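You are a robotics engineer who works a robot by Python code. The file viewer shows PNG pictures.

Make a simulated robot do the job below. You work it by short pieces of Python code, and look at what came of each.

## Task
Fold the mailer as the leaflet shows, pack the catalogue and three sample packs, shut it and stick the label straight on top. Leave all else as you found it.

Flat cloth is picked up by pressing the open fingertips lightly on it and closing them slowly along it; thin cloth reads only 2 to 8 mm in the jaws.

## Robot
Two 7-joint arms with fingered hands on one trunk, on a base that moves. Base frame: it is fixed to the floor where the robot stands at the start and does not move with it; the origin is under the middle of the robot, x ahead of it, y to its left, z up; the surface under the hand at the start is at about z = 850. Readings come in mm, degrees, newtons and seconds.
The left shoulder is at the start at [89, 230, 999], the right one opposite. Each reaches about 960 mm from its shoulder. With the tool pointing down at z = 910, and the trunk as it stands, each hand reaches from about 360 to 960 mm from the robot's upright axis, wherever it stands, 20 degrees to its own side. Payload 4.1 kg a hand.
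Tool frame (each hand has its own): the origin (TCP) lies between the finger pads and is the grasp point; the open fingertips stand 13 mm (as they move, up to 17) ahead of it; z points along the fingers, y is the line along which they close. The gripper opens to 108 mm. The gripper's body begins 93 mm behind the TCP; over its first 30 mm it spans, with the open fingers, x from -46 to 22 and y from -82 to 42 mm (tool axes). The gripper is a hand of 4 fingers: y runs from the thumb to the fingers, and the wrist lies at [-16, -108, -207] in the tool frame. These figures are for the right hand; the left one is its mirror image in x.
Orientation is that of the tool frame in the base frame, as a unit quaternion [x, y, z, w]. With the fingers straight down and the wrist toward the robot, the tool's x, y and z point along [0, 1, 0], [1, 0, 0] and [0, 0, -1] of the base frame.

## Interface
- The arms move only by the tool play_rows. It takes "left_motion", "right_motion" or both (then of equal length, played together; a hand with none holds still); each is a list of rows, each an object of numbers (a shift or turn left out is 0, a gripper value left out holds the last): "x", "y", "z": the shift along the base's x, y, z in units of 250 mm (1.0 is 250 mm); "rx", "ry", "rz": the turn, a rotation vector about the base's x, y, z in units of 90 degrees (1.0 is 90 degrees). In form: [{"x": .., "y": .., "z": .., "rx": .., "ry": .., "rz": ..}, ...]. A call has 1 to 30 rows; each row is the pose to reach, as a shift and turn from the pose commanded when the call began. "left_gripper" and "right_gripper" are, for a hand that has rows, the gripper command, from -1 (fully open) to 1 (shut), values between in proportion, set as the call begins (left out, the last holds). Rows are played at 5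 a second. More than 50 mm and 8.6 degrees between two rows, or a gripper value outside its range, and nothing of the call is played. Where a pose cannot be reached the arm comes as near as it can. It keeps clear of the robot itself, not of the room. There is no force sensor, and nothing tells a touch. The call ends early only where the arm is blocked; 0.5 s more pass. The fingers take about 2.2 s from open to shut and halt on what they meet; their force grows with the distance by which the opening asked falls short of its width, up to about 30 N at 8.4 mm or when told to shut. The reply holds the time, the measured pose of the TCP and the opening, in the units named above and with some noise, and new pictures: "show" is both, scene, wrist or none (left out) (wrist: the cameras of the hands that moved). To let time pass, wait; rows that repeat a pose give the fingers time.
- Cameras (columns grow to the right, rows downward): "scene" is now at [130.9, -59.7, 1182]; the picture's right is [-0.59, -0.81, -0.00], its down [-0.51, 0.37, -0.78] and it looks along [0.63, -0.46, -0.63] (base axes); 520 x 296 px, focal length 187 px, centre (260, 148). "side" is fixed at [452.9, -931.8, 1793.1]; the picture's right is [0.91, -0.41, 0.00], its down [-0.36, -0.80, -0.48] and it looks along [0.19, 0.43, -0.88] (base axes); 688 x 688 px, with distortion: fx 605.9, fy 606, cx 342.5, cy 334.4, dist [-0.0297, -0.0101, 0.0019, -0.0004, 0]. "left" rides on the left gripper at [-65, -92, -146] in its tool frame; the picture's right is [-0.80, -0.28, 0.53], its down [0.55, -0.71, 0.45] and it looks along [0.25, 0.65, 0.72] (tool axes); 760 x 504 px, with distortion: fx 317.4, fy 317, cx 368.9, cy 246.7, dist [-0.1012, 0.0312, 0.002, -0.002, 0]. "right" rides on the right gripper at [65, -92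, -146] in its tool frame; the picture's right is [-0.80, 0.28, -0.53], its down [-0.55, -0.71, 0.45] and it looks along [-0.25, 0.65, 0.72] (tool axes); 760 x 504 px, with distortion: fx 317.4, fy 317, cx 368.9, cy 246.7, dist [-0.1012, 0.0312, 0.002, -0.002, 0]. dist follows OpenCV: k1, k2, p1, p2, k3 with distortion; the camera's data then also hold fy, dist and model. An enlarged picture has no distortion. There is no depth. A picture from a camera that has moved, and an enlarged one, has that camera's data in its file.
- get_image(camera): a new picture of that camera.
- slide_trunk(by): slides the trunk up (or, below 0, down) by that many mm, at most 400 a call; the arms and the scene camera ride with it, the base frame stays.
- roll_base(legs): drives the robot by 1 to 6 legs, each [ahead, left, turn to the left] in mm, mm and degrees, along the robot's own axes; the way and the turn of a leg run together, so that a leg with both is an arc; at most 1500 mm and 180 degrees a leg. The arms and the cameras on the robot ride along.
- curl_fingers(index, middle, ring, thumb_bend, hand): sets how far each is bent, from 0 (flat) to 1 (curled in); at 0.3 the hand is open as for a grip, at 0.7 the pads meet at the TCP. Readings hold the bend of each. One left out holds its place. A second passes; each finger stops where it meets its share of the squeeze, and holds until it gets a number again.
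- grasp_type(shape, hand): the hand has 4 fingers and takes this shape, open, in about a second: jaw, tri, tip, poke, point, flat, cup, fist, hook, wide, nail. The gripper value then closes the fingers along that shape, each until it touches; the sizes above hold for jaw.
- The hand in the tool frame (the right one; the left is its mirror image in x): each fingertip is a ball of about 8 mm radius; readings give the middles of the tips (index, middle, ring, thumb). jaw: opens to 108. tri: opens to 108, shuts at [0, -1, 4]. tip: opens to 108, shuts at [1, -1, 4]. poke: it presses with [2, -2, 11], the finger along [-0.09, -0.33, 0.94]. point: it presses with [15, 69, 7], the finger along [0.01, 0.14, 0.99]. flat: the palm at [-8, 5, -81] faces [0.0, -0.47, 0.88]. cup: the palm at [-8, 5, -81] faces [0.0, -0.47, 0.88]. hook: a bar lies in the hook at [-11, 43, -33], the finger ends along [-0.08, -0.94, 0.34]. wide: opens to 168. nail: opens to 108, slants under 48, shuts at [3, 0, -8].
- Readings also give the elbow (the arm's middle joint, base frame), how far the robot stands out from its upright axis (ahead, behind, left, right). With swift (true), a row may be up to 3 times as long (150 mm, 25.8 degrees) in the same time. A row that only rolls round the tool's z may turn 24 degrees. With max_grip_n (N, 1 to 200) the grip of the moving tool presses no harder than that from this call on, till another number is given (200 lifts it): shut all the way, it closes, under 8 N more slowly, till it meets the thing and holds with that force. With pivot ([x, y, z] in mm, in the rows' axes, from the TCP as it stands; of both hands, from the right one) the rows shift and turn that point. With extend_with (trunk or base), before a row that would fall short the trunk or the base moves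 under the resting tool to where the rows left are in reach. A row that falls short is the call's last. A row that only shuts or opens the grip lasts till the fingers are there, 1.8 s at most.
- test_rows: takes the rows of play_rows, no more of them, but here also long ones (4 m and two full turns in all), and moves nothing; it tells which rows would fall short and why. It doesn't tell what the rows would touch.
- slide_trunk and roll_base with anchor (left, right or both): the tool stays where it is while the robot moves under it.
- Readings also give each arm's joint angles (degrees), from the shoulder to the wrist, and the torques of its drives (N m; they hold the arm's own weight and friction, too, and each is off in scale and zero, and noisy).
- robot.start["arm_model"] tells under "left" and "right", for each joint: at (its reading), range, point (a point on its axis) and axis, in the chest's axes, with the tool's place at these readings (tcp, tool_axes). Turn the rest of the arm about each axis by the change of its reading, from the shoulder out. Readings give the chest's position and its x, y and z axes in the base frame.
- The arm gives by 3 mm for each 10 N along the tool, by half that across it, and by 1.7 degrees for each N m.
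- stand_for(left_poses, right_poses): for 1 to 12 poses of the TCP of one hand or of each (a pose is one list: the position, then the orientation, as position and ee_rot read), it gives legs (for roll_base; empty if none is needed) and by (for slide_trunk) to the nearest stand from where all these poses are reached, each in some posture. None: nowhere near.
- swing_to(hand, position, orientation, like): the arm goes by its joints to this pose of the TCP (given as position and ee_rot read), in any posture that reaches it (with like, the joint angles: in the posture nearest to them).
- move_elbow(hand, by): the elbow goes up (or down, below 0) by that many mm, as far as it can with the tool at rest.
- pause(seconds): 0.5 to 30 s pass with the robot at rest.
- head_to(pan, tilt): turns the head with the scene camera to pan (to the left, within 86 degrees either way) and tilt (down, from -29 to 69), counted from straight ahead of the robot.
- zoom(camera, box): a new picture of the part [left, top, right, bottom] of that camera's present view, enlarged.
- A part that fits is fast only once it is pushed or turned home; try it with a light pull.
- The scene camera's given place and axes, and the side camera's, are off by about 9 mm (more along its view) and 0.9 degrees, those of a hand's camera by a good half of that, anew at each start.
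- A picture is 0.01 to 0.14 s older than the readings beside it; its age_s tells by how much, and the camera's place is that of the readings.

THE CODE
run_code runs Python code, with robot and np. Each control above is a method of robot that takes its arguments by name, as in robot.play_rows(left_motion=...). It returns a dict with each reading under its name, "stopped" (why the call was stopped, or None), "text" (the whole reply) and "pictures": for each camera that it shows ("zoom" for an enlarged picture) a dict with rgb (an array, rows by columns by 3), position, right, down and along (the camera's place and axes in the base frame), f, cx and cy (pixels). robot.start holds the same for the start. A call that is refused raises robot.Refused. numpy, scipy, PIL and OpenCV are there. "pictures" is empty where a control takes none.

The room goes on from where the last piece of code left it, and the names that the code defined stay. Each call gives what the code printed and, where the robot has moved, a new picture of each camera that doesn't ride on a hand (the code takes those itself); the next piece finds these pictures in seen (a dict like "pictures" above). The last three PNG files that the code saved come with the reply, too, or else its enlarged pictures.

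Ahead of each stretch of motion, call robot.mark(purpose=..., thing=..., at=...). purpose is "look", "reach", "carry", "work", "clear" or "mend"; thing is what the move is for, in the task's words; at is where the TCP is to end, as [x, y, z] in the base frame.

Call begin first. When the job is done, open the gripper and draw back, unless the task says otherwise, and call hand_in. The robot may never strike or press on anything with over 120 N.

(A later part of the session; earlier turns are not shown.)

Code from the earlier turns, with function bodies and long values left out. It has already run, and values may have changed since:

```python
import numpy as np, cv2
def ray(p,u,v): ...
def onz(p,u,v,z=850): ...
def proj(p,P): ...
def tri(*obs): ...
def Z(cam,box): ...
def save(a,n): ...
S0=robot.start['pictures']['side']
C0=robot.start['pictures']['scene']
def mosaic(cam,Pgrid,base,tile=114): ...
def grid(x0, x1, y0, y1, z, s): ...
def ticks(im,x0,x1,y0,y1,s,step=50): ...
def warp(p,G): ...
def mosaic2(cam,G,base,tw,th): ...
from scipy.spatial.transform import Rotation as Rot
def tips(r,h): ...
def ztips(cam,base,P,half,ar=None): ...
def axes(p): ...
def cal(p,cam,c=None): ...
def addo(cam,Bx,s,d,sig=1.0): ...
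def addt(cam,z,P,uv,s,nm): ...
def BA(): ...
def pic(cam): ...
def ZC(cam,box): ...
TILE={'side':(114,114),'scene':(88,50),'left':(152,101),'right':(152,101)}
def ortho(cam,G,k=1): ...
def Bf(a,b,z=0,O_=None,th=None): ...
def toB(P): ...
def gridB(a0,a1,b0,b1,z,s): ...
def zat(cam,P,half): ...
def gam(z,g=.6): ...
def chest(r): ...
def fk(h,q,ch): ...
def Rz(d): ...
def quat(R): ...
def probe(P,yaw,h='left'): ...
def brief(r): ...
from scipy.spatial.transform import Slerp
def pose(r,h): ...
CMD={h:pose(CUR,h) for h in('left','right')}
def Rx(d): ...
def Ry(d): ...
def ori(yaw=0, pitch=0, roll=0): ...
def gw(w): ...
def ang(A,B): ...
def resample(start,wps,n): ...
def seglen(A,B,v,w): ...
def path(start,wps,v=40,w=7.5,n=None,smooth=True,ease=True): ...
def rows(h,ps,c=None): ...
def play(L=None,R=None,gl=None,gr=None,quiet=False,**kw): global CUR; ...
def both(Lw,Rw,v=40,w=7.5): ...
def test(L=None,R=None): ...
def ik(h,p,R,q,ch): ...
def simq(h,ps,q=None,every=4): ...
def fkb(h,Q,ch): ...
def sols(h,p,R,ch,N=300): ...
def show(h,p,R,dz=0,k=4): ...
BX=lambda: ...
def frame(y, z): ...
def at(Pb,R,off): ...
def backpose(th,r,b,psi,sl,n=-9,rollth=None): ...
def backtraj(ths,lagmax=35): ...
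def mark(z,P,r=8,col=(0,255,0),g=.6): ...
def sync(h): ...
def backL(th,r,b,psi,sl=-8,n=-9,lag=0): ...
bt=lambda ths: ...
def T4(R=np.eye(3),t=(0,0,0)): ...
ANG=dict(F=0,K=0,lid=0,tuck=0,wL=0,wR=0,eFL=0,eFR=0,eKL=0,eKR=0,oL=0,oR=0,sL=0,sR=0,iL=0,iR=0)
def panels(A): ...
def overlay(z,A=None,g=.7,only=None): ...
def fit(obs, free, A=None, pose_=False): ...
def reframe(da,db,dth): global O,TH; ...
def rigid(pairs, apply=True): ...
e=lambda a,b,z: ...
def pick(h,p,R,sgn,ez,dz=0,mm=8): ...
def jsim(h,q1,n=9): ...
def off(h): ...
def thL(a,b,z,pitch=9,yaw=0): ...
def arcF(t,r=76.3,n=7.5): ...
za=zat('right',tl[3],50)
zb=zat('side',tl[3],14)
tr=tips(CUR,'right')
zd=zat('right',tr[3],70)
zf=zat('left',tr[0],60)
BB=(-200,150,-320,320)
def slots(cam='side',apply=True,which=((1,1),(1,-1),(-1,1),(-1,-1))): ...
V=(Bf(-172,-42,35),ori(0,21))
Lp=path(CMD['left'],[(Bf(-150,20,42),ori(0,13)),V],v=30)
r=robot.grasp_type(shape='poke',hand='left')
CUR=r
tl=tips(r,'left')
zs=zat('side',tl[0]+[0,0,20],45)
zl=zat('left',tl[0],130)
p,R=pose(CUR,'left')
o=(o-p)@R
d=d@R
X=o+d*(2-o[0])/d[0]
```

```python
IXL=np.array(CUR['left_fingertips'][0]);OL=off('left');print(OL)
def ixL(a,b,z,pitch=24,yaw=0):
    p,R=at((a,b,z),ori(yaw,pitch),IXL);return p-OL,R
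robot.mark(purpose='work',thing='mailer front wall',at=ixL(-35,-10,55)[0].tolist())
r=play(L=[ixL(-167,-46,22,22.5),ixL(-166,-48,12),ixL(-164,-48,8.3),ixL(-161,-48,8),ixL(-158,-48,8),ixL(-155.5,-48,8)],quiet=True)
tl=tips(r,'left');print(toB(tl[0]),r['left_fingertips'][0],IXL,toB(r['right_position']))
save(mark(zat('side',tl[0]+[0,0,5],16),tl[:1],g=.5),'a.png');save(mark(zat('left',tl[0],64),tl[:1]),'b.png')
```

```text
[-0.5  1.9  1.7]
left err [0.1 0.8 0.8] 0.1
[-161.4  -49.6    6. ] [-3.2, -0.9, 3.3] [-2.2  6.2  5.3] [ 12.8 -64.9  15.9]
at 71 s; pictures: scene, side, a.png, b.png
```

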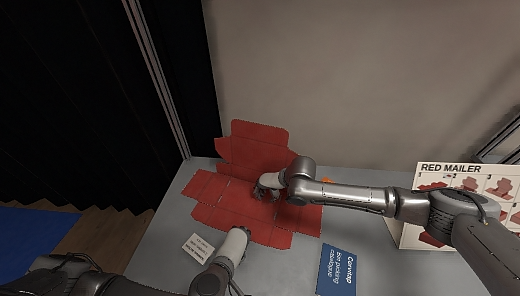

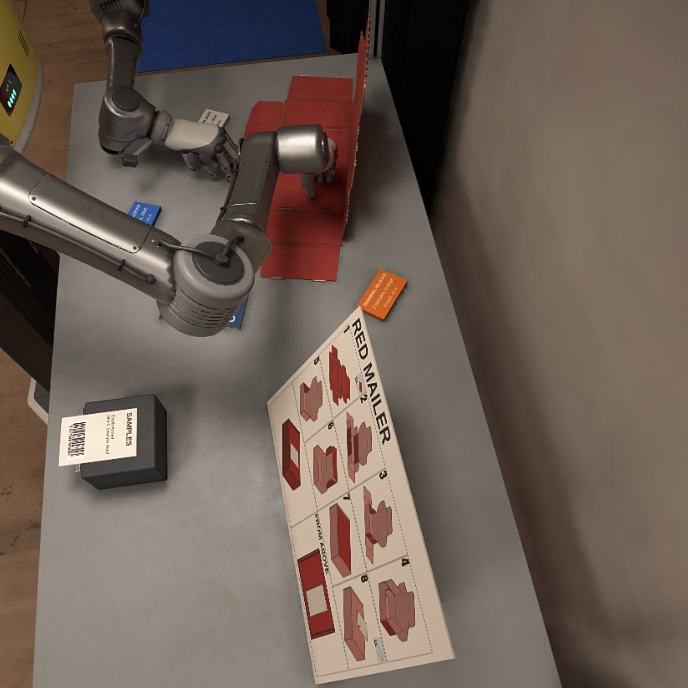

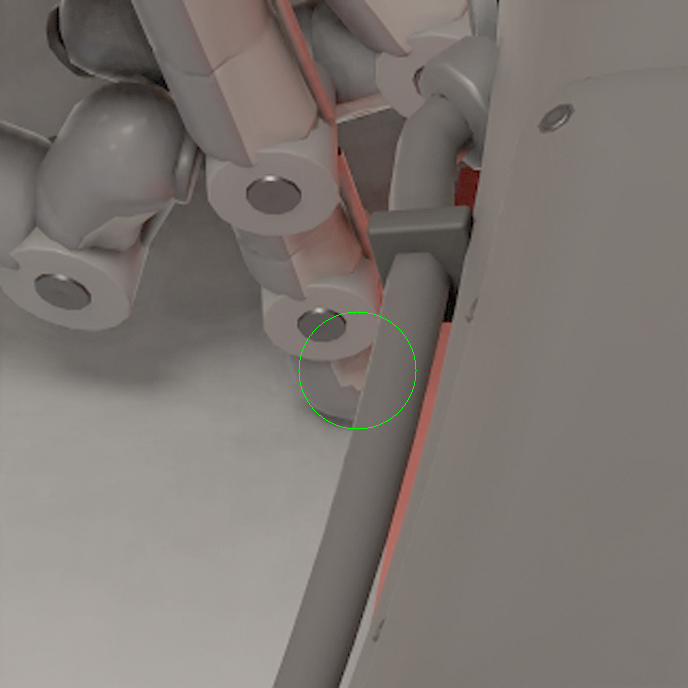

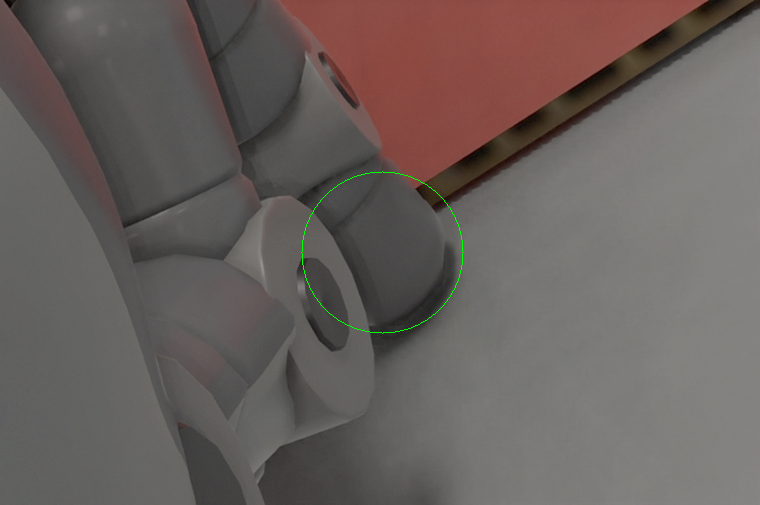

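```python
IXL=np.array([-2.7,0.6,3.5]);OL=off('left')
p,R=CMD['left'];print('commanded tip',toB(p+OL+R@IXL))
r=play(L=[ixL(-158,-49,7),ixL(-155.5,-49,7)],quiet=True)
tl=tips(r,'left');print(toB(tl[0]),r['left_fingertips'][0],toB(r['right_position']))
save(mark(zat('left',tl[0],64),tl[:1]),'b.png')
```

```text
commanded tip [-159.9  -49.1    6.4]
left err [-2.5  0.  -0.5] 0.1
[-159.5  -50.3    5.3] [-3.2, -0.9, 3.3] [ 11.3 -63.7  15.2]
at 72 s; pictures: scene, side, b.png
```

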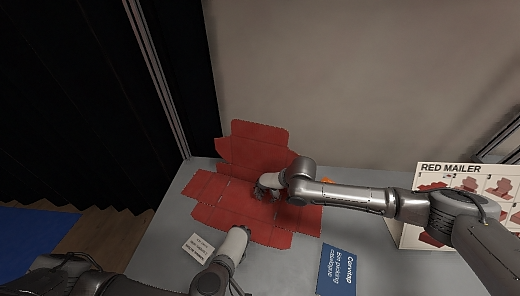

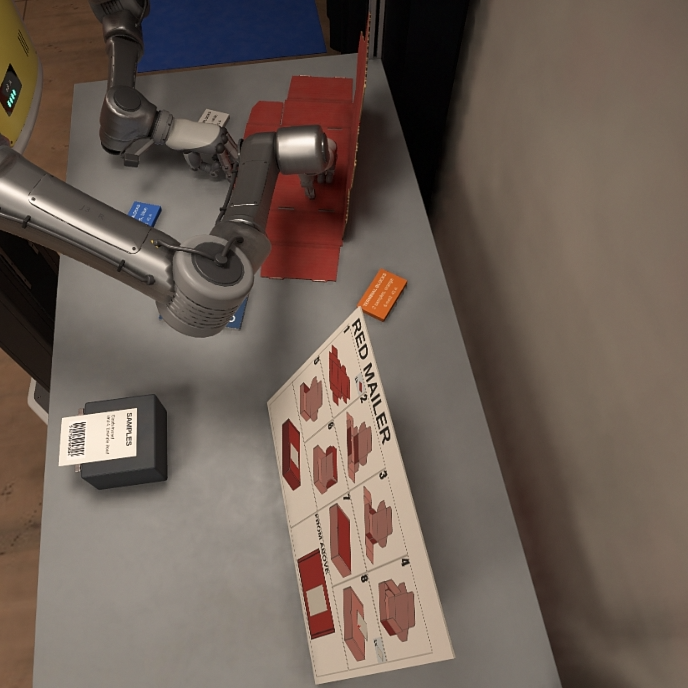

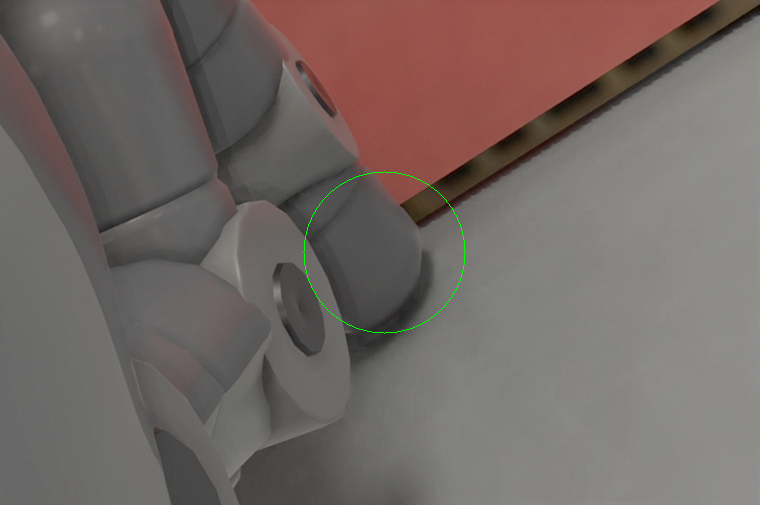

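```python
def avg(n=6):
    global CUR
    rs=[robot.get_image(camera='scene') for i in range(n)]
    if 'left_position' not in rs[0]: print(rs[0].keys());return CUR
    r=dict(rs[-1])
    for h in('left','right'):
        P=np.array([x[h+'_position'] for x in rs]);r[h+'_position']=P.mean(0).tolist()
        r[h+'_ee_rot']=Rot.from_quat([x[h+'_ee_rot'] for x in rs]).mean().as_quat().tolist()
        r[h+'_joint torques']=np.mean([x[h+'_joint torques'] for x in rs],0);r[h+'_sd']=P.std(0)
    CUR=r;return r
r=avg();print(toB(tips(r,'left'))[0],r.get('left_sd'),r['left_joint torques'],r['t'])
r=play(L=[ixL(-152.5,-49,7.3)],quiet=True)
r=avg();tl=tips(r,'left');print(toB(tl[0]),r['left_fingertips'][0],r['left_joint torques'],toB(r['right_position']))
save(mark(zat('left',tl[0],64),tl[:1]),'b.png')
```

```text
dict_keys(['stopped', 'text', 'taken', 'pictures'])
[-159.5  -50.3    5.3] None [9.08, 3.38, 2.91, 7.45, -1.21, -0.19, -0.25] 71.5
left err [-2.7 -0.3 -0.2] 0.1
dict_keys(['stopped', 'text', 'taken', 'pictures'])
[-159.2  -51.     6.5] [-3.5, -2.9, 1.8] [10.61, 3.61, 4.33, 7.46, -1.45, -0.32, -0.14] [ 11.4 -64.   14.9]
at 72 s; pictures: scene, side, b.png
```

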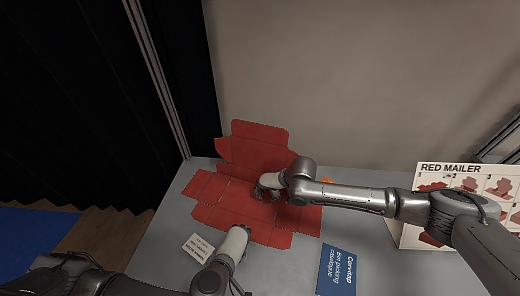

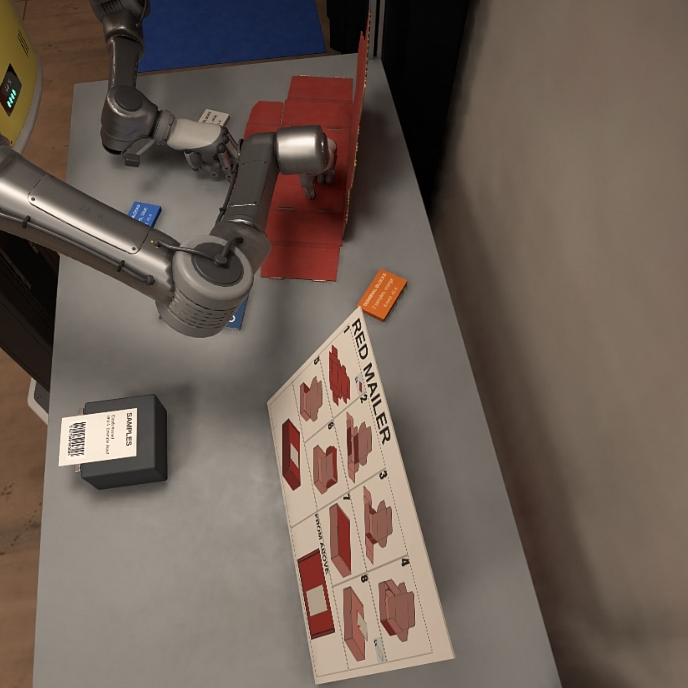

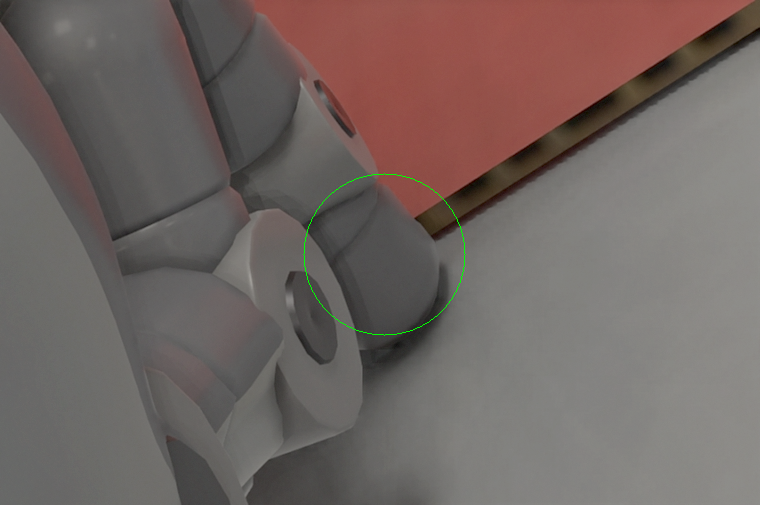

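```python
def arcF(t,pre=0,r=77):
    t=np.radians(t);return (-75.5-(r-pre)*np.cos(t),7.3+(r-pre)*np.sin(t))
ps=[]
for t,pre in((1,.3),(2.5,.6),(5,.8),(8,1),(11.5,1),(15,1)):
    a,z=arcF(t,pre);ps.append(ixL(a,-49,z))
r=play(L=ps,quiet=True)
tl=tips(r,'left');print(toB(tl[0]),r['left_fingertips'][0],toB(r['right_position']))
save(mark(zat('left',tl[0],130),tl[:1]),'b.png')
```

```text
left err [-1.1 -0.1  0.5] 0.1
[-143.3  -48.1   28.1] [-0.9, 7.4, 4.9] [ 12.1 -64.1  15. ]
at 74 s; pictures: scene, side, b.png
```

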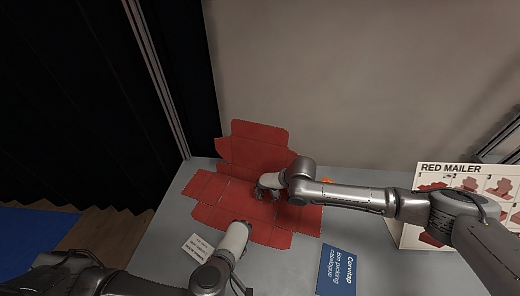

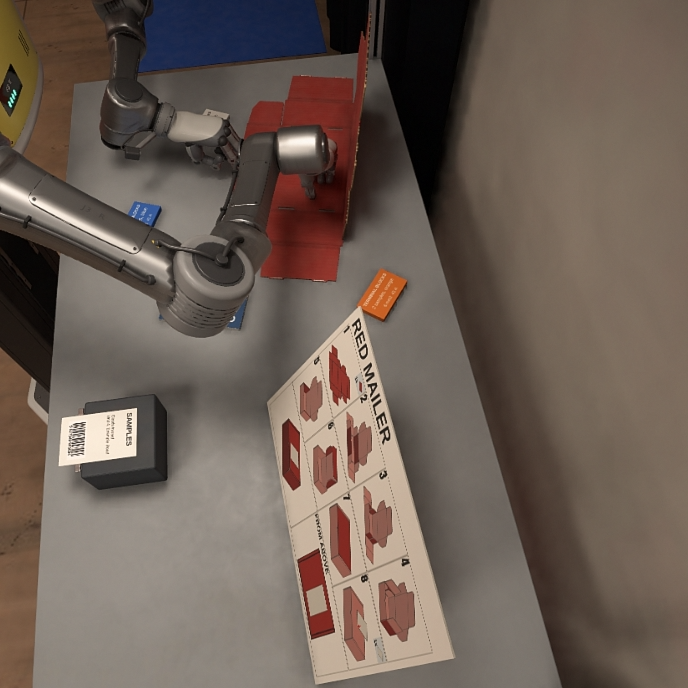

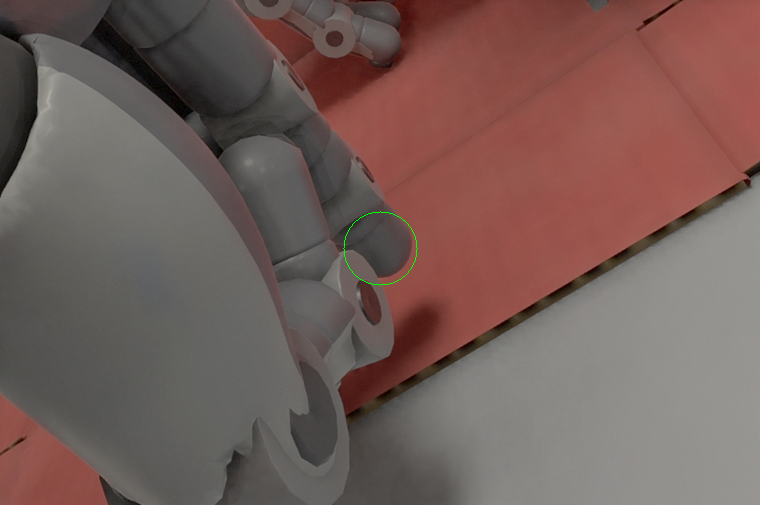

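```python
slots()
zs=zat('side',Bf(60,-100,80),110);save(overlay(zs),'a.png')
def zy(z,y): return frame(y,z)
c50,s50=np.cos(np.radians(50)),np.sin(np.radians(50))
RE=zy((0,s50,-c50),(1,0,-.07))
Rmid=Slerp([0,1],Rot.from_matrix([ori(80),RE]))([.12,.55]).as_matrix()
G=(Bf(81,-160,47),RE)
Rw=[(Bf(6,-80,55),Rmid[0]),(Bf(15,-205,95),Rmid[1]),(Bf(78,-222,98),RE),G]
Rp=path(CMD['right'],Rw,v=35);simq('right',Rp)
Lw=[(Bf(-165,-20,52),ori(0,32)),at((-176,36,11),ori(0,45),[3,-28,3])]
Lp=path(CMD['left'],Lw,n=len(Rp));simq('left',Lp);test(Lp,Rp)
for p,R in Rp[::2]: print([toB(p+R@np.array(o)).round().tolist() for o in([9,35,4],[-28,35,0],[-30,43,-84],[0,-33,3],[-16,-108,-207])])
```

```text
3 slots [[41.3, 114.0], [40.9, -114.2], [-40.3, -114.2]]
da,db [0.7 0. ] dth -0.17 res [[-0.0, 0.2], [-0.3, -0.2], [0.3, 0.0]]
right 3 [ 47  40 -71 112  44 -44  33] e 0 elbB [-116. -563.  283.] wrB [  -8. -239.  258.]
right 7 [ 31  52 -57 121  40 -39  50] e 0 elbB [-197. -658.  268.] wrB [ -27. -361.  256.]
right 11 [ 19  47 -44 118  32 -39  70] e 0 elbB [-255. -655.  215.] wrB [ -32. -397.  234.]
right 15 [ 15  35 -37 113  23 -44  82] e 0 elbB [-275. -599.  163.] wrB [ -26. -372.  212.]
right 17 [ 16  27 -40 105  17 -42  82] e 0 elbB [-279. -551.  138.] wrB [ -28. -325.  172.]
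left 3 [ 15  45 -86 128 -49 -80  92] e 0 elbB [-437.  305.  184.] wrB [-352.  -17.  177.]
left 7 [ 13  48 -87 127 -57 -78  97] e 0 elbB [-453.  321.  196.] wrB [-370.    0.  166.]
left 11 [ 12  51 -87 123 -64 -75 104] e 0 elbB [-464.  336.  210.] wrB [-381.   21.  144.]
left 15 [ 12  53 -86 118 -71 -74 112] e 0 elbB [-468.  345.  220.] wrB [-382.   41.  117.]
left 17 [ 12  54 -86 116 -73 -73 116] e 0 elbB [-469.  347.  222.] wrB [-381.   49.  103.]
every row is in reach
left fingertips at the last pose, as now bent (base frame): [[654.0, 15.0, 884.0], [618.0, 47.0, 916.0], [618.0, 65.0, 919.0], [615.0, 30.0, 911.0]]
right fingertips at the last pose, as now bent (base frame): [[790.0, -265.0, 900.0], [784.0, -276.0, 885.0], [776.0, -288.0, 875.0], [750.0, -250.0, 895.0]]
[[7.0, -34.0, 27.0], [44.0, -42.0, 30.0], [50.0, -37.0, 114.0], [2.0, -102.0, 26.0], [8.0, -186.0, 233.0]]
[[9.0, -49.0, 59.0], [44.0, -63.0, 59.0], [56.0, -66.0, 142.0], [-7.0, -115.0, 54.0], [-3.0, -214.0, 254.0]]
[[15.0, -89.0, 80.0], [46.0, -109.0, 75.0], [64.0, -122.0, 157.0], [-14.0, -151.0, 71.0], [-13.0, -269.0, 260.0]]
[[26.0, -145.0, 95.0], [52.0, -169.0, 85.0], [73.0, -195.0, 163.0], [-15.0, -198.0, 83.0], [-23.0, -335.0, 260.0]]
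[[42.0, -182.0, 101.0], [61.0, -210.0, 86.0], [83.0, -248.0, 159.0], [-11.0, -225.0, 88.0], [-32.0, -377.0, 251.0]]
[[66.0, -202.0, 103.0], [78.0, -231.0, 83.0], [97.0, -281.0, 149.0], [5.0, -231.0, 91.0], [-33.0, -394.0, 239.0]]
[[94.0, -213.0, 102.0], [98.0, -241.0, 79.0], [112.0, -301.0, 138.0], [27.0, -228.0, 95.0], [-30.0, -397.0, 230.0]]
[[115.0, -213.0, 101.0], [113.0, -240.0, 75.0], [121.0, -306.0, 127.0], [46.0, -218.0, 97.0], [-29.0, -386.0, 223.0]]
[[118.0, -176.0, 70.0], [116.0, -203.0, 44.0], [124.0, -269.0, 96.0], [49.0, -180.0, 66.0], [-27.0, -349.0, 192.0]]
at 74 s; pictures: scene, side, a.png
```

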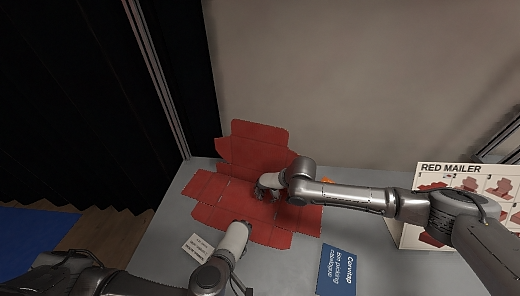

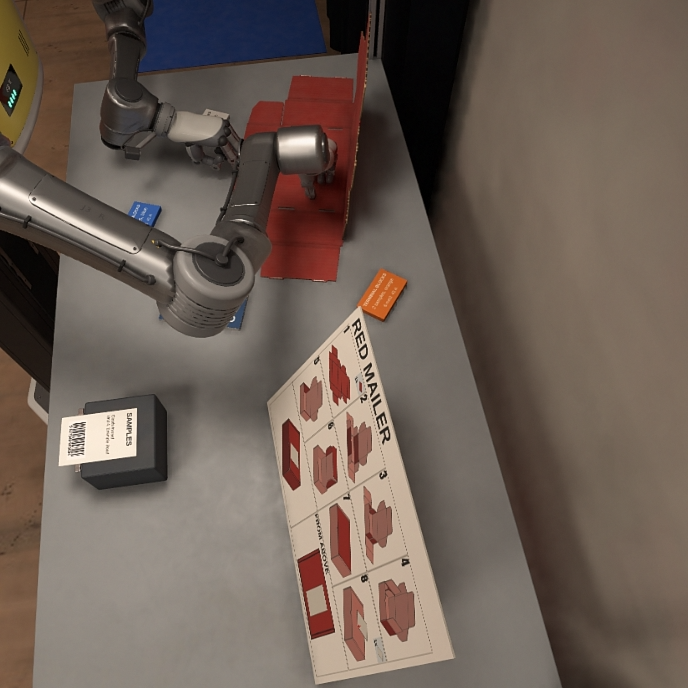

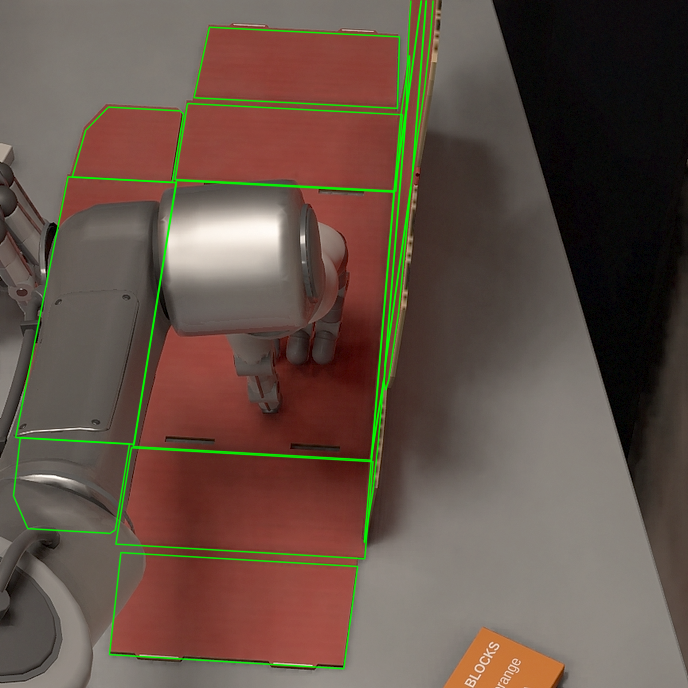

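```python
A,_=fit([(zs,'lid',3,421,145),(zs,'wR',4,406,290),(zs,'eKR',3,376,486)],['K'],ANG);ANG.update(A)
P=panels(ANG)['wR'];print(P)
aW=np.interp(172,[P[3][2],P[4][2]],[P[3][0],P[4][0]])
RE=zy((0,np.sin(np.radians(58)),-np.cos(np.radians(58))),(1,0,-.1))
Rmid=Slerp([0,1],Rot.from_matrix([ori(80),RE]))([.1,.6]).as_matrix()
G=(Bf(aW,-148,174),RE)
Rw=[(Bf(2,-80,65),Rmid[0]),(Bf(15,-200,170),Rmid[1]),(Bf(aW-3,-215,212),RE),G]
Rp=path(CMD['right'],Rw,v=35);simq('right',Rp)
Lp=path(CMD['left'],Lw,n=len(Rp));test(Lp,Rp)
for p,R in Rp[::2]: print([toB(p+R@np.array(o)).round().tolist() for o in([9,35,4],[-28,35,0],[-30,43,-84],[0,-33,3],[-16,-108,-207])])
```

```text
{'K': 83.8} res mm [-2.1 17.8 -1.6 12.1 -1.3  2.3]
[[  85.3 -110.    80.5]
 [  85.8 -130.    85.5]
 [  88.5 -160.   113.4]
 [  91.3 -178.   142.2]
 [  96.5 -178.   195. ]
 [  98.8 -110.   218.9]]
right 3 [ 50  41 -71 115  48 -44  32] e 0 elbB [-108. -564.  298.] wrB [  -8. -237.  280.]
right 7 [ 37  53 -57 125  46 -41  52] e 0 elbB [-171. -652.  292.] wrB [ -23. -343.  306.]
right 11 [ 25  54 -42 127  41 -41  74] e 0 elbB [-225. -679.  266.] wrB [ -31. -402.  316.]
right 15 [ 22  43 -33 123  32 -48  93] e 0 elbB [-235. -635.  212.] wrB [ -17. -394.  316.]
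right 18 [ 23  32 -38 116  23 -49  94] e 0 elbB [-228. -572.  175.] wrB [ -15. -327.  278.]
every row is in reach
left fingertips at the last pose, as now bent (base frame): [[654.0, 15.0, 884.0], [618.0, 47.0, 916.0], [618.0, 65.0, 919.0], [615.0, 30.0, 911.0]]
right fingertips at the last pose, as now bent (base frame): [[807.0, -261.0, 1027.0], [801.0, -270.0, 1011.0], [794.0, -280.0, 999.0], [768.0, -246.0, 1022.0]]
[[5.0, -35.0, 31.0], [41.0, -43.0, 34.0], [47.0, -38.0, 118.0], [0.0, -103.0, 30.0], [7.0, -187.0, 238.0]]
[[4.0, -49.0, 75.0], [39.0, -62.0, 75.0], [51.0, -65.0, 158.0], [-11.0, -116.0, 70.0], [-4.0, -216.0, 270.0]]
[[8.0, -78.0, 111.0], [40.0, -97.0, 106.0], [59.0, -111.0, 187.0], [-19.0, -141.0, 101.0], [-12.0, -262.0, 289.0]]
[[19.0, -120.0, 142.0], [46.0, -143.0, 131.0], [69.0, -169.0, 208.0], [-20.0, -175.0, 129.0], [-19.0, -317.0, 302.0]]
[[33.0, -161.0, 167.0], [54.0, -187.0, 151.0], [78.0, -226.0, 222.0], [-17.0, -206.0, 153.0], [-27.0, -366.0, 309.0]]
[[52.0, -187.0, 188.0], [67.0, -215.0, 167.0], [89.0, -266.0, 230.0], [-6.0, -220.0, 175.0], [-33.0, -394.0, 314.0]]
[[85.0, -204.0, 206.0], [92.0, -230.0, 181.0], [110.0, -292.0, 235.0], [20.0, -224.0, 196.0], [-26.0, -405.0, 318.0]]
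[[117.0, -209.0, 215.0], [116.0, -233.0, 187.0], [128.0, -304.0, 232.0], [49.0, -217.0, 210.0], [-19.0, -401.0, 318.0]]
[[132.0, -192.0, 207.0], [129.0, -215.0, 178.0], [137.0, -288.0, 220.0], [64.0, -195.0, 205.0], [-12.0, -378.0, 308.0]]
[[130.0, -141.0, 177.0], [127.0, -164.0, 148.0], [135.0, -237.0, 190.0], [61.0, -144.0, 175.0], [-15.0, -327.0, 278.0]]
at 74 s; pictures: scene, side
```

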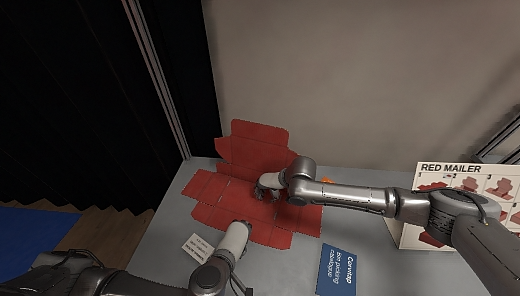

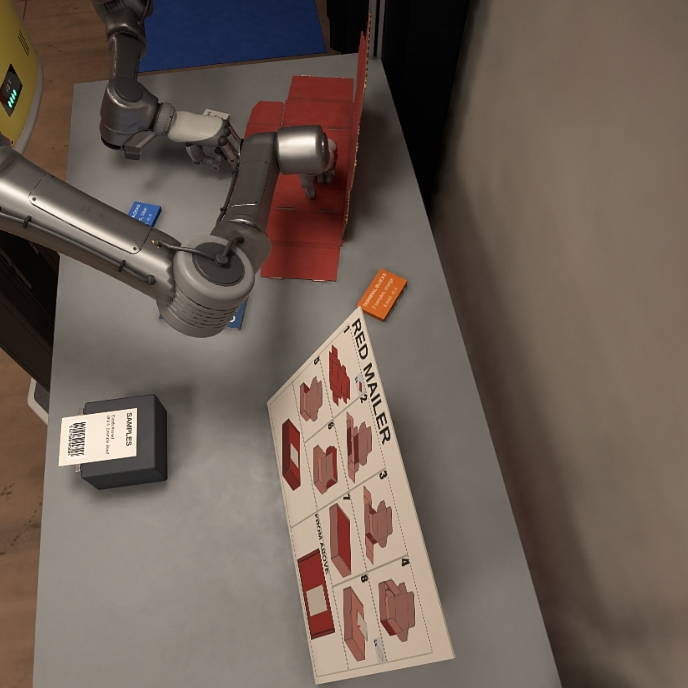

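```python
S0c=cal(S0,'side');C0c=cal(C0,'scene')
for a,b in[((137,410),(356,122)),((136,459),(381,117)),((59,465),(422,142)),((61,415),(398,151)),((152,396),(342,120))]:
    X,er=tri((S0c,*a),(C0c,*b));print(X,toB(X),er)
print(toB(np.array(CUR['right_elbow'])))
```

```text
[ 312.4 -499.7  925.4] [-211.  -582.6   75.4] [1.8, 1.8]
[ 289.6 -574.9  925.6] [-195.8 -659.7   75.6] [0.4, 0.4]
[ 183.  -538.8  927.5] [-306.9 -677.8   77.5] [0.0, 0.0]
[ 200.7 -462.8  928.3] [-326.9 -602.4   78.3] [1.6, 1.6]
[ 340.2 -484.4  922.3] [-193.6 -556.1   72.3] [2.7, 2.7]
[ -78. -494.  302.]
at 74 s; pictures: none, as the robot has not moved
```

```python
RE=zy((0,np.sin(np.radians(52)),-np.cos(np.radians(52))),(1,0,-.1))
Rmid=Slerp([0,1],Rot.from_matrix([ori(80),RE]))([.1,.6]).as_matrix()
G=(Bf(aW,-148,176),RE)
Rw=[(Bf(2,-80,65),Rmid[0]),(Bf(15,-200,170),Rmid[1]),(Bf(aW-3,-208,218),RE)]
Lp,Rp=both([(Bf(-150,-20,58),ori(0,30)),(Bf(-168,30,72),ori(0,38))],Rw,v=38);test(Lp,Rp)
robot.mark(purpose='reach',thing='mailer lid wing, to tilt the blank',at=G[0].tolist())
r=play(Lp,Rp,gr=gw(50))
r=robot.grasp_type(shape='jaw',hand='left');CUR=r;print(toB(tips(r,'left')))
save(overlay(zat('right',Bf(90,-140,150),200),only=['wR','lid','eKR']),'a.png')
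```

```text
every row is in reach
left fingertips at the last pose, as now bent (base frame): [[644.0, 17.0, 922.0], [612.0, 46.0, 960.0], [612.0, 65.0, 964.0], [608.0, 30.0, 954.0]]
right fingertips at the last pose, as now bent (base frame): [[776.0, -313.0, 1071.0], [770.0, -323.0, 1056.0], [763.0, -334.0, 1045.0], [737.0, -297.0, 1066.0]]
t 78.2 stopped None
left [636.9, 21.6, 921.7] B [-168.5   30.    71.7] w 0.0 poke q [11.9, 57.3, -85.6, 128.4, -63.2, -74.1, 104.9] elb [522.8, 453.6, 1089.8]
right [755.1, -309.4, 1066.2] B [  91.  -207.   216.2] w 50.0 jaw q [25.8, 43.6, -36.0, 125.3, 29.8, -56.1, 95.3] elb [287.6, -545.1, 1074.0]
left joints allow a turn about the tool's z of: [200.0, -120.0]|right joints allow a turn about the tool's z of: [100.0, -360.0]
left err [-0.5 -0.  -0.3] 0.2
right err [-0.2  1.  -1.8] 0.2
[[-119.9   23.8  102.6]
 [-125.    39.2  100. ]
 [-124.6   59.5  103.6]
 [-212.4   37.1   32.9]]
at 79 s; pictures: scene, side, a.png
```

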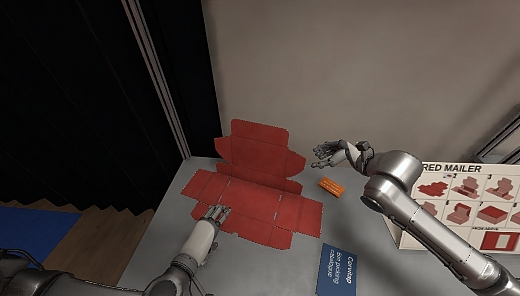

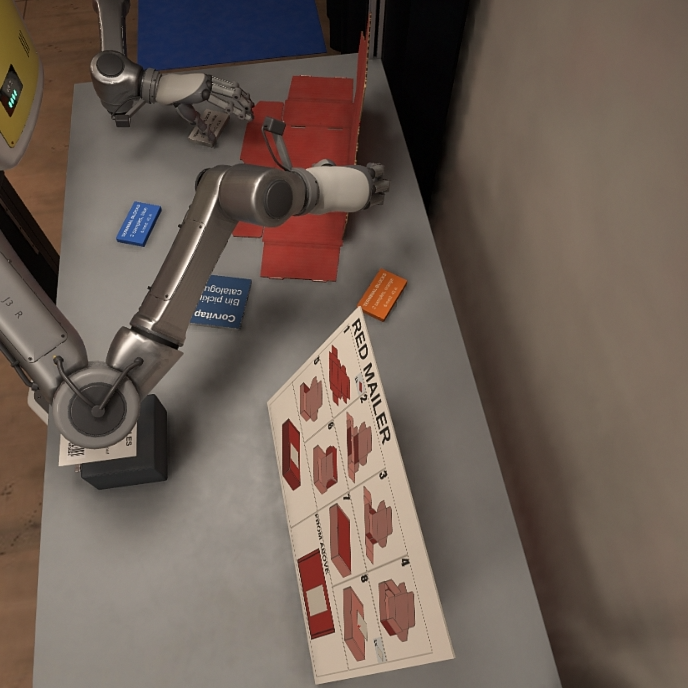

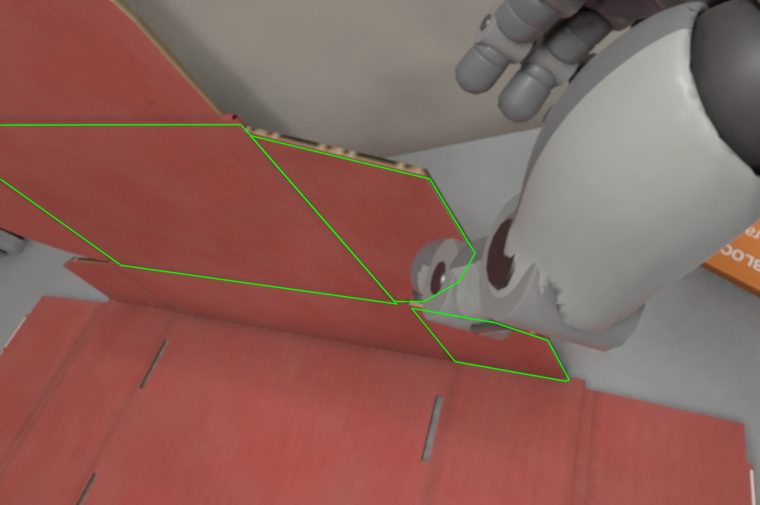

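```python
THL=np.array([3,-29,3.]);OL=off('left')
Lp,Rp=both([thL(-178,36,14,45)],[G],v=22)
r=play(Lp,Rp,gl=gw(40),quiet=True)
r=play(R=[G],gr=1,max_grip_n=12)
print(r['left_fingertips'],toB(tips(r,'left')),r['right_fingertips'])
def about(P0,Pb,axis,deg):
    c=Bf(*Pb);Q=Rot.from_rotvec(BX()@np.array(axis,float)*np.radians(deg)).as_matrix()
    return (c+Q@(P0[0]-c),Q@P0[1])
robot.mark(purpose='work',thing='mailer, tilt it to free the front wall',at=about(G,(0,230,0),(1,0,0),-7.5)[0].tolist())
r=play(R=[about(G,(0,230,0),(1,0,0),-t) for t in(1,2.6,4.5,6.3,7.5)])
tl=tips(r,'left');save(mark(zat('left',tl[3],170),tl[3:]),'a.png');save(mark(zat('side',tl[3],50),tl[3:]),'b.png')
```

```text
left err [-0.3 -0.5  0.3] 0.2
right err [-1.1  0.4  0.1] 0.2
t 83.3 stopped None
left [646.3, 19.8, 887.1] B [-159.4   32.8   37.1] w 40.4 jaw q [10.5, 54.4, -84.9, 116.8, -73.6, -72.9, 115.0] elb [514.2, 443.7, 1071.3]
right [785.1, -258.0, 1025.9] B [  93.4 -147.6  175.9] w 0.7 jaw q [26.9, 34.3, -41.5, 118.0, 21.1, -55.2, 95.9] elb [318.7, -497.5, 1035.0]
right joints allow a turn about the tool's z of: [100.0, -360.0]
right err [-0.8  0.4 -0.1] 0.2
[[-7.6, 27.1, 4.9], [10.1, 28.3, 3.8], [26.8, 28.2, 0.3], [1.5, -28.4, 3.3]] [[-136.8   25.2   52.8]
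 [-136.7   42.8   54.4]
 [-139.2   59.5   56.9]
 [-177.2   34.3   14.7]] [[8.1, 3.7, 4.2], [-7.5, 4.1, 3.2], [-27.6, 3.5, -0.4], [1.8, -10.4, 2.5]]
t 84.9 stopped None
left [646.2, 19.9, 887.1] B [-159.5   32.8   37.1] w 40.4 jaw q [10.5, 54.4, -84.9, 116.8, -73.7, -72.9, 115.0] elb [513.3, 444.9, 1073.2]
right [799.4, -233.0, 1072.1] B [  94.3 -118.8  222.1] w 0.0 jaw q [36.6, 32.4, -43.7, 120.6, 22.7, -70.6, 97.9] elb [380.7, -492.6, 1070.2]
right joints allow a turn about the tool's z of: [90.0, -360.0]
right err [ 0.1  3.  -1.7] 0.4
at 85 s; pictures: scene, side, a.png, b.png
```

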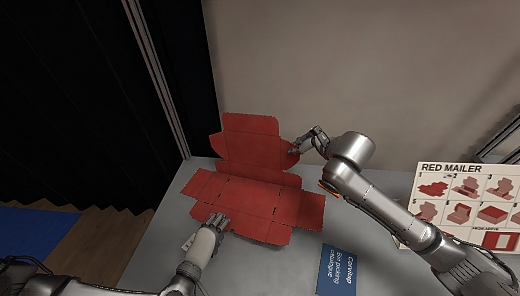

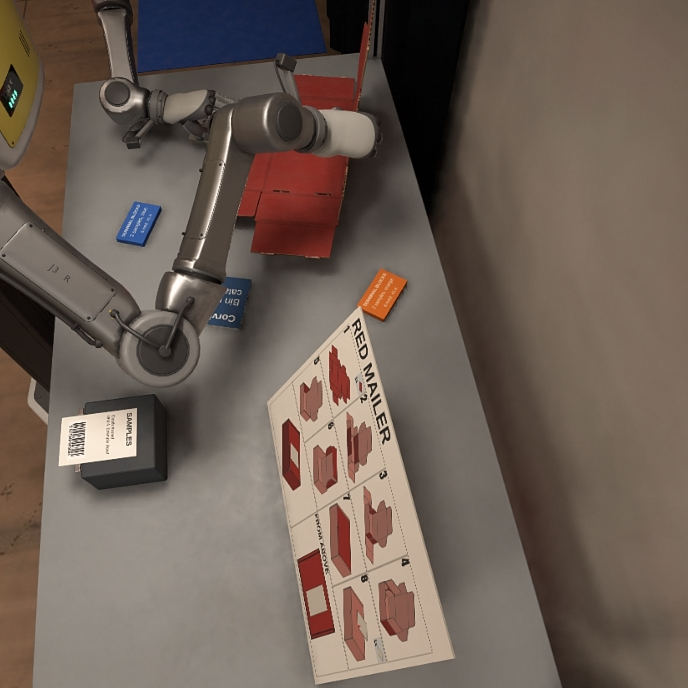

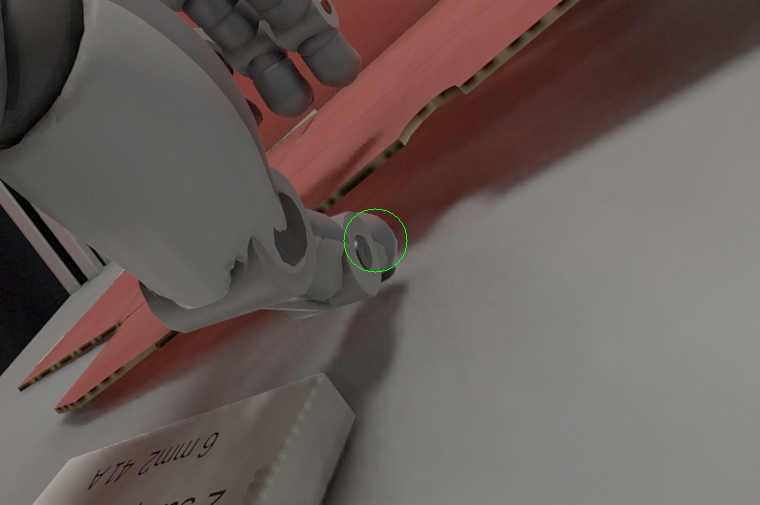

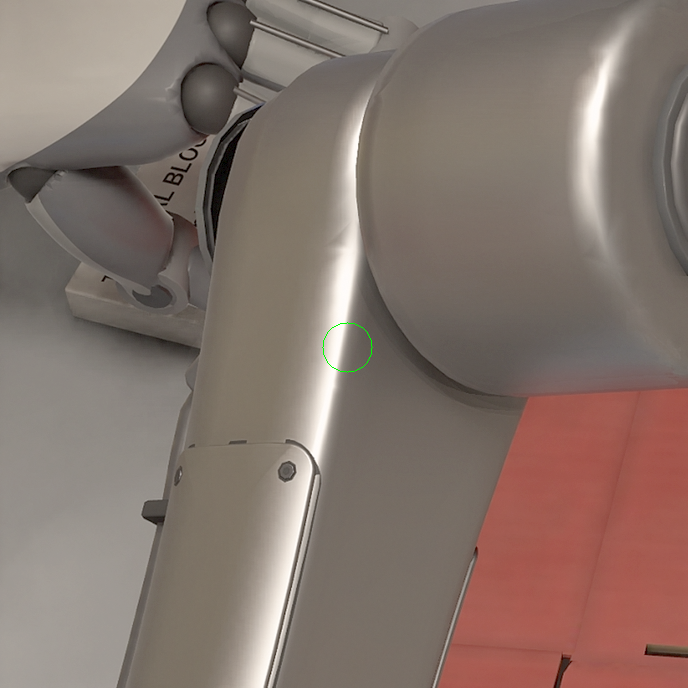

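```python
zl=zat('left',tl[3],170);zc=zat('scene',Bf(-155,-20,30),44)
save(cv2.resize(gam(zc),None,fx=2,fy=2,interpolation=cv2.INTER_CUBIC),'a.png');save(gam(zl),'b.png')
```

```text
at 85 s; pictures: a.png, b.png
```

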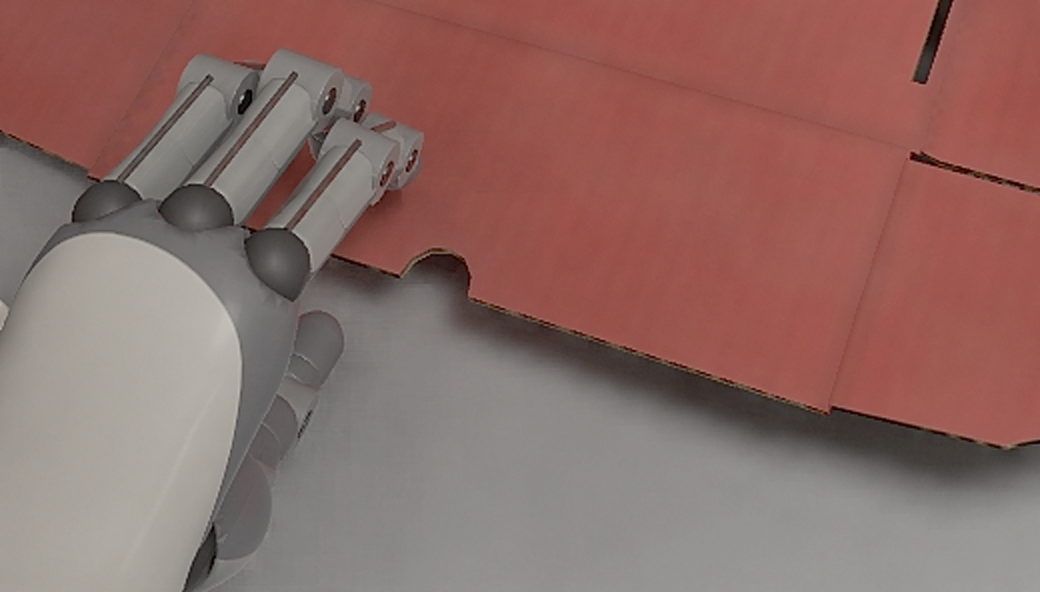

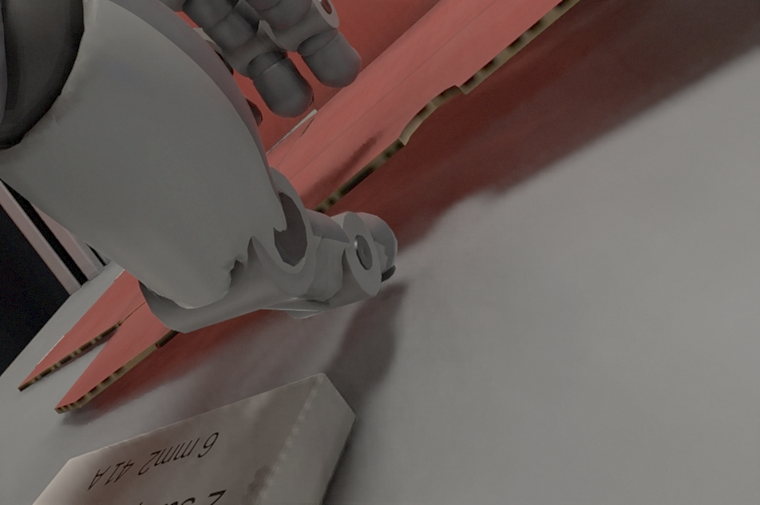

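```python
for a,b in[((399,138),(400,275)),((459,86),(468,295)),((172,330),(88,176))]:
    X,er=tri((zl,*a),(zc,b[0]/2,b[1]/2));print(toB(X),er)
X,er=tri((zl,364,252),(zc,305/2,425/2));print('thIP',toB(X),er,toB(tl[3]))
```

```text
[-159.3   17.9   28.9] [1.2, 1.2]
[-159.2   -3.4   31.9] [1.3, 1.3]
[-155.6  119.7   15. ] [2.8, 2.8]
thIP [-202.8   26.3   23.3] [1.0, 1.0] [-177.3   34.4   14.7]
at 85 s; pictures: none, as the robot has not moved
```

```python
THL=np.array(CUR['left_fingertips'][3]);OL=off('left')
robot.mark(purpose='reach',thing='mailer front wall',at=thL(-144,35,10.5,45)[0].tolist())
play(L=path(CMD['left'],[thL(-168,35,11,45),thL(-144,35,10.5,45)],v=12),quiet=True)
play(R=[about(G,(0,230,0),(1,0,0),-t) for t in(6.2,4.4,2.6,1.2,0.4)],quiet=True)
r=play(R=[CMD['right']],gr=gw(30),quiet=True)
hold=(Bf(14,-66,45),ori(80))
Rp=path(CMD['right'],[(Bf(aW-3,-206,218),RE),(Bf(15,-200,170),Rmid[1]),(Bf(6,-90,80),Rmid[0]),hold],v=40);test(R=Rp)
robot.mark(purpose='reach',thing='mailer floor, to hold it down',at=hold[0].tolist())
r=play(R=Rp)
tl=tips(r,'left');save(mark(zat('left',tl[3],170),tl[3:]),'a.png');save(overlay(zat('side',Bf(0,0,30),150)),'b.png')
```

```text
left err [-0.2 -1.   0.1] 0.2
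right err [ 0.3  1.9 -0.5] 0.3
right err [ 0.2  2.2 -0.5] 0.4
every row is in reach
right fingertips at the last pose, as now bent (base frame): [[761.0, -125.0, 890.0], [774.0, -137.0, 890.0], [789.0, -147.0, 894.0], [739.0, -167.0, 891.0]]
t 93.3 stopped None
left [676.9, 5.7, 882.0] B [-125.8   34.7   32. ] w 40.2 jaw q [13.6, 53.0, -83.7, 114.1, -70.4, -71.0, 115.5] elb [531.9, 430.7, 1069.9]
right [754.7, -147.6, 895.6] B [ 14.8 -64.3  45.6] w 28.7 jaw q [57.9, 33.3, -80.0, 104.3, 51.5, -44.3, 17.0] elb [469.6, -491.9, 1162.3]
right joints allow a turn about the tool's z of: [110.0, -180.0]
right err [0.8 1.7 0.6] 0.4
at 93 s; pictures: scene, side, a.png, b.png
```

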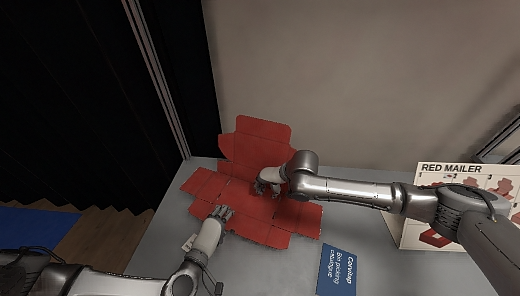

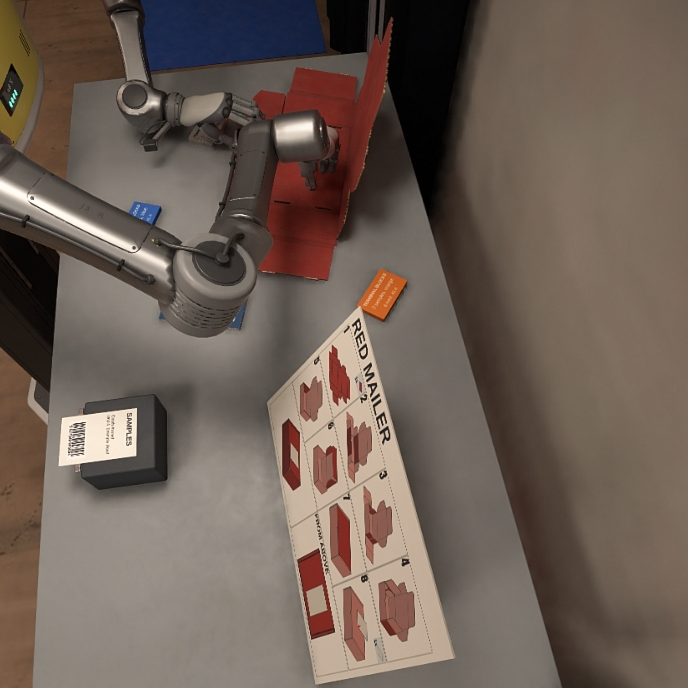

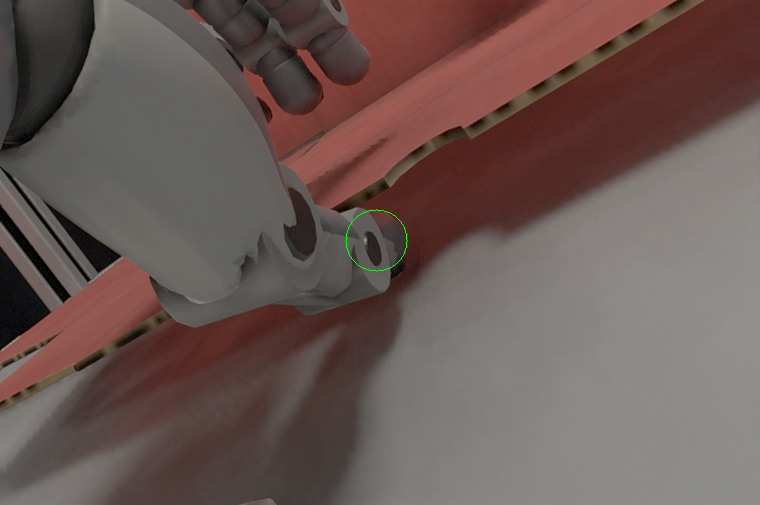

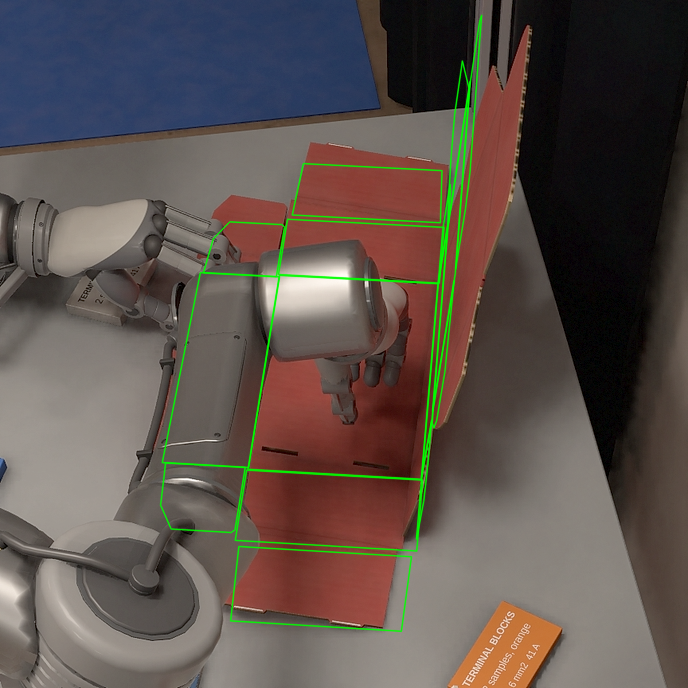

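```python
hold=(Bf(16,-66,10.5),ori(78))
r=play(R=path(CMD['right'],[hold],v=14),quiet=True)
slots()
tl=tips(r,'left');print(toB(tl),toB(tips(r,'right')))
save(mark(zat('left',tl[3],170),tl[3:]),'a.png');save(overlay(zat('side',Bf(0,0,30),150)),'b.png')
```

```text
right err [-1.   1.7  5.8] 0.4
3 slots [[41.3, 115.4], [31.9, -112.7], [-49.2, -109.6]]
da,db [-3.8  3. ] dth -2.41 res [[-0.0, 0.1], [-0.3, -0.2], [0.3, 0.1]]
[[-100.5   20.1   47.5]
 [-101.2   37.8   49.1]
 [-104.4   54.3   51.5]
 [-141.1   28.     8.2]] [[ 17.  -41.4  12.7]
 [ 35.  -46.3  12.4]
 [ 53.  -48.6  16.2]
 [ 19.3 -90.5  13.7]]
at 94 s; pictures: scene, side, a.png, b.png
```

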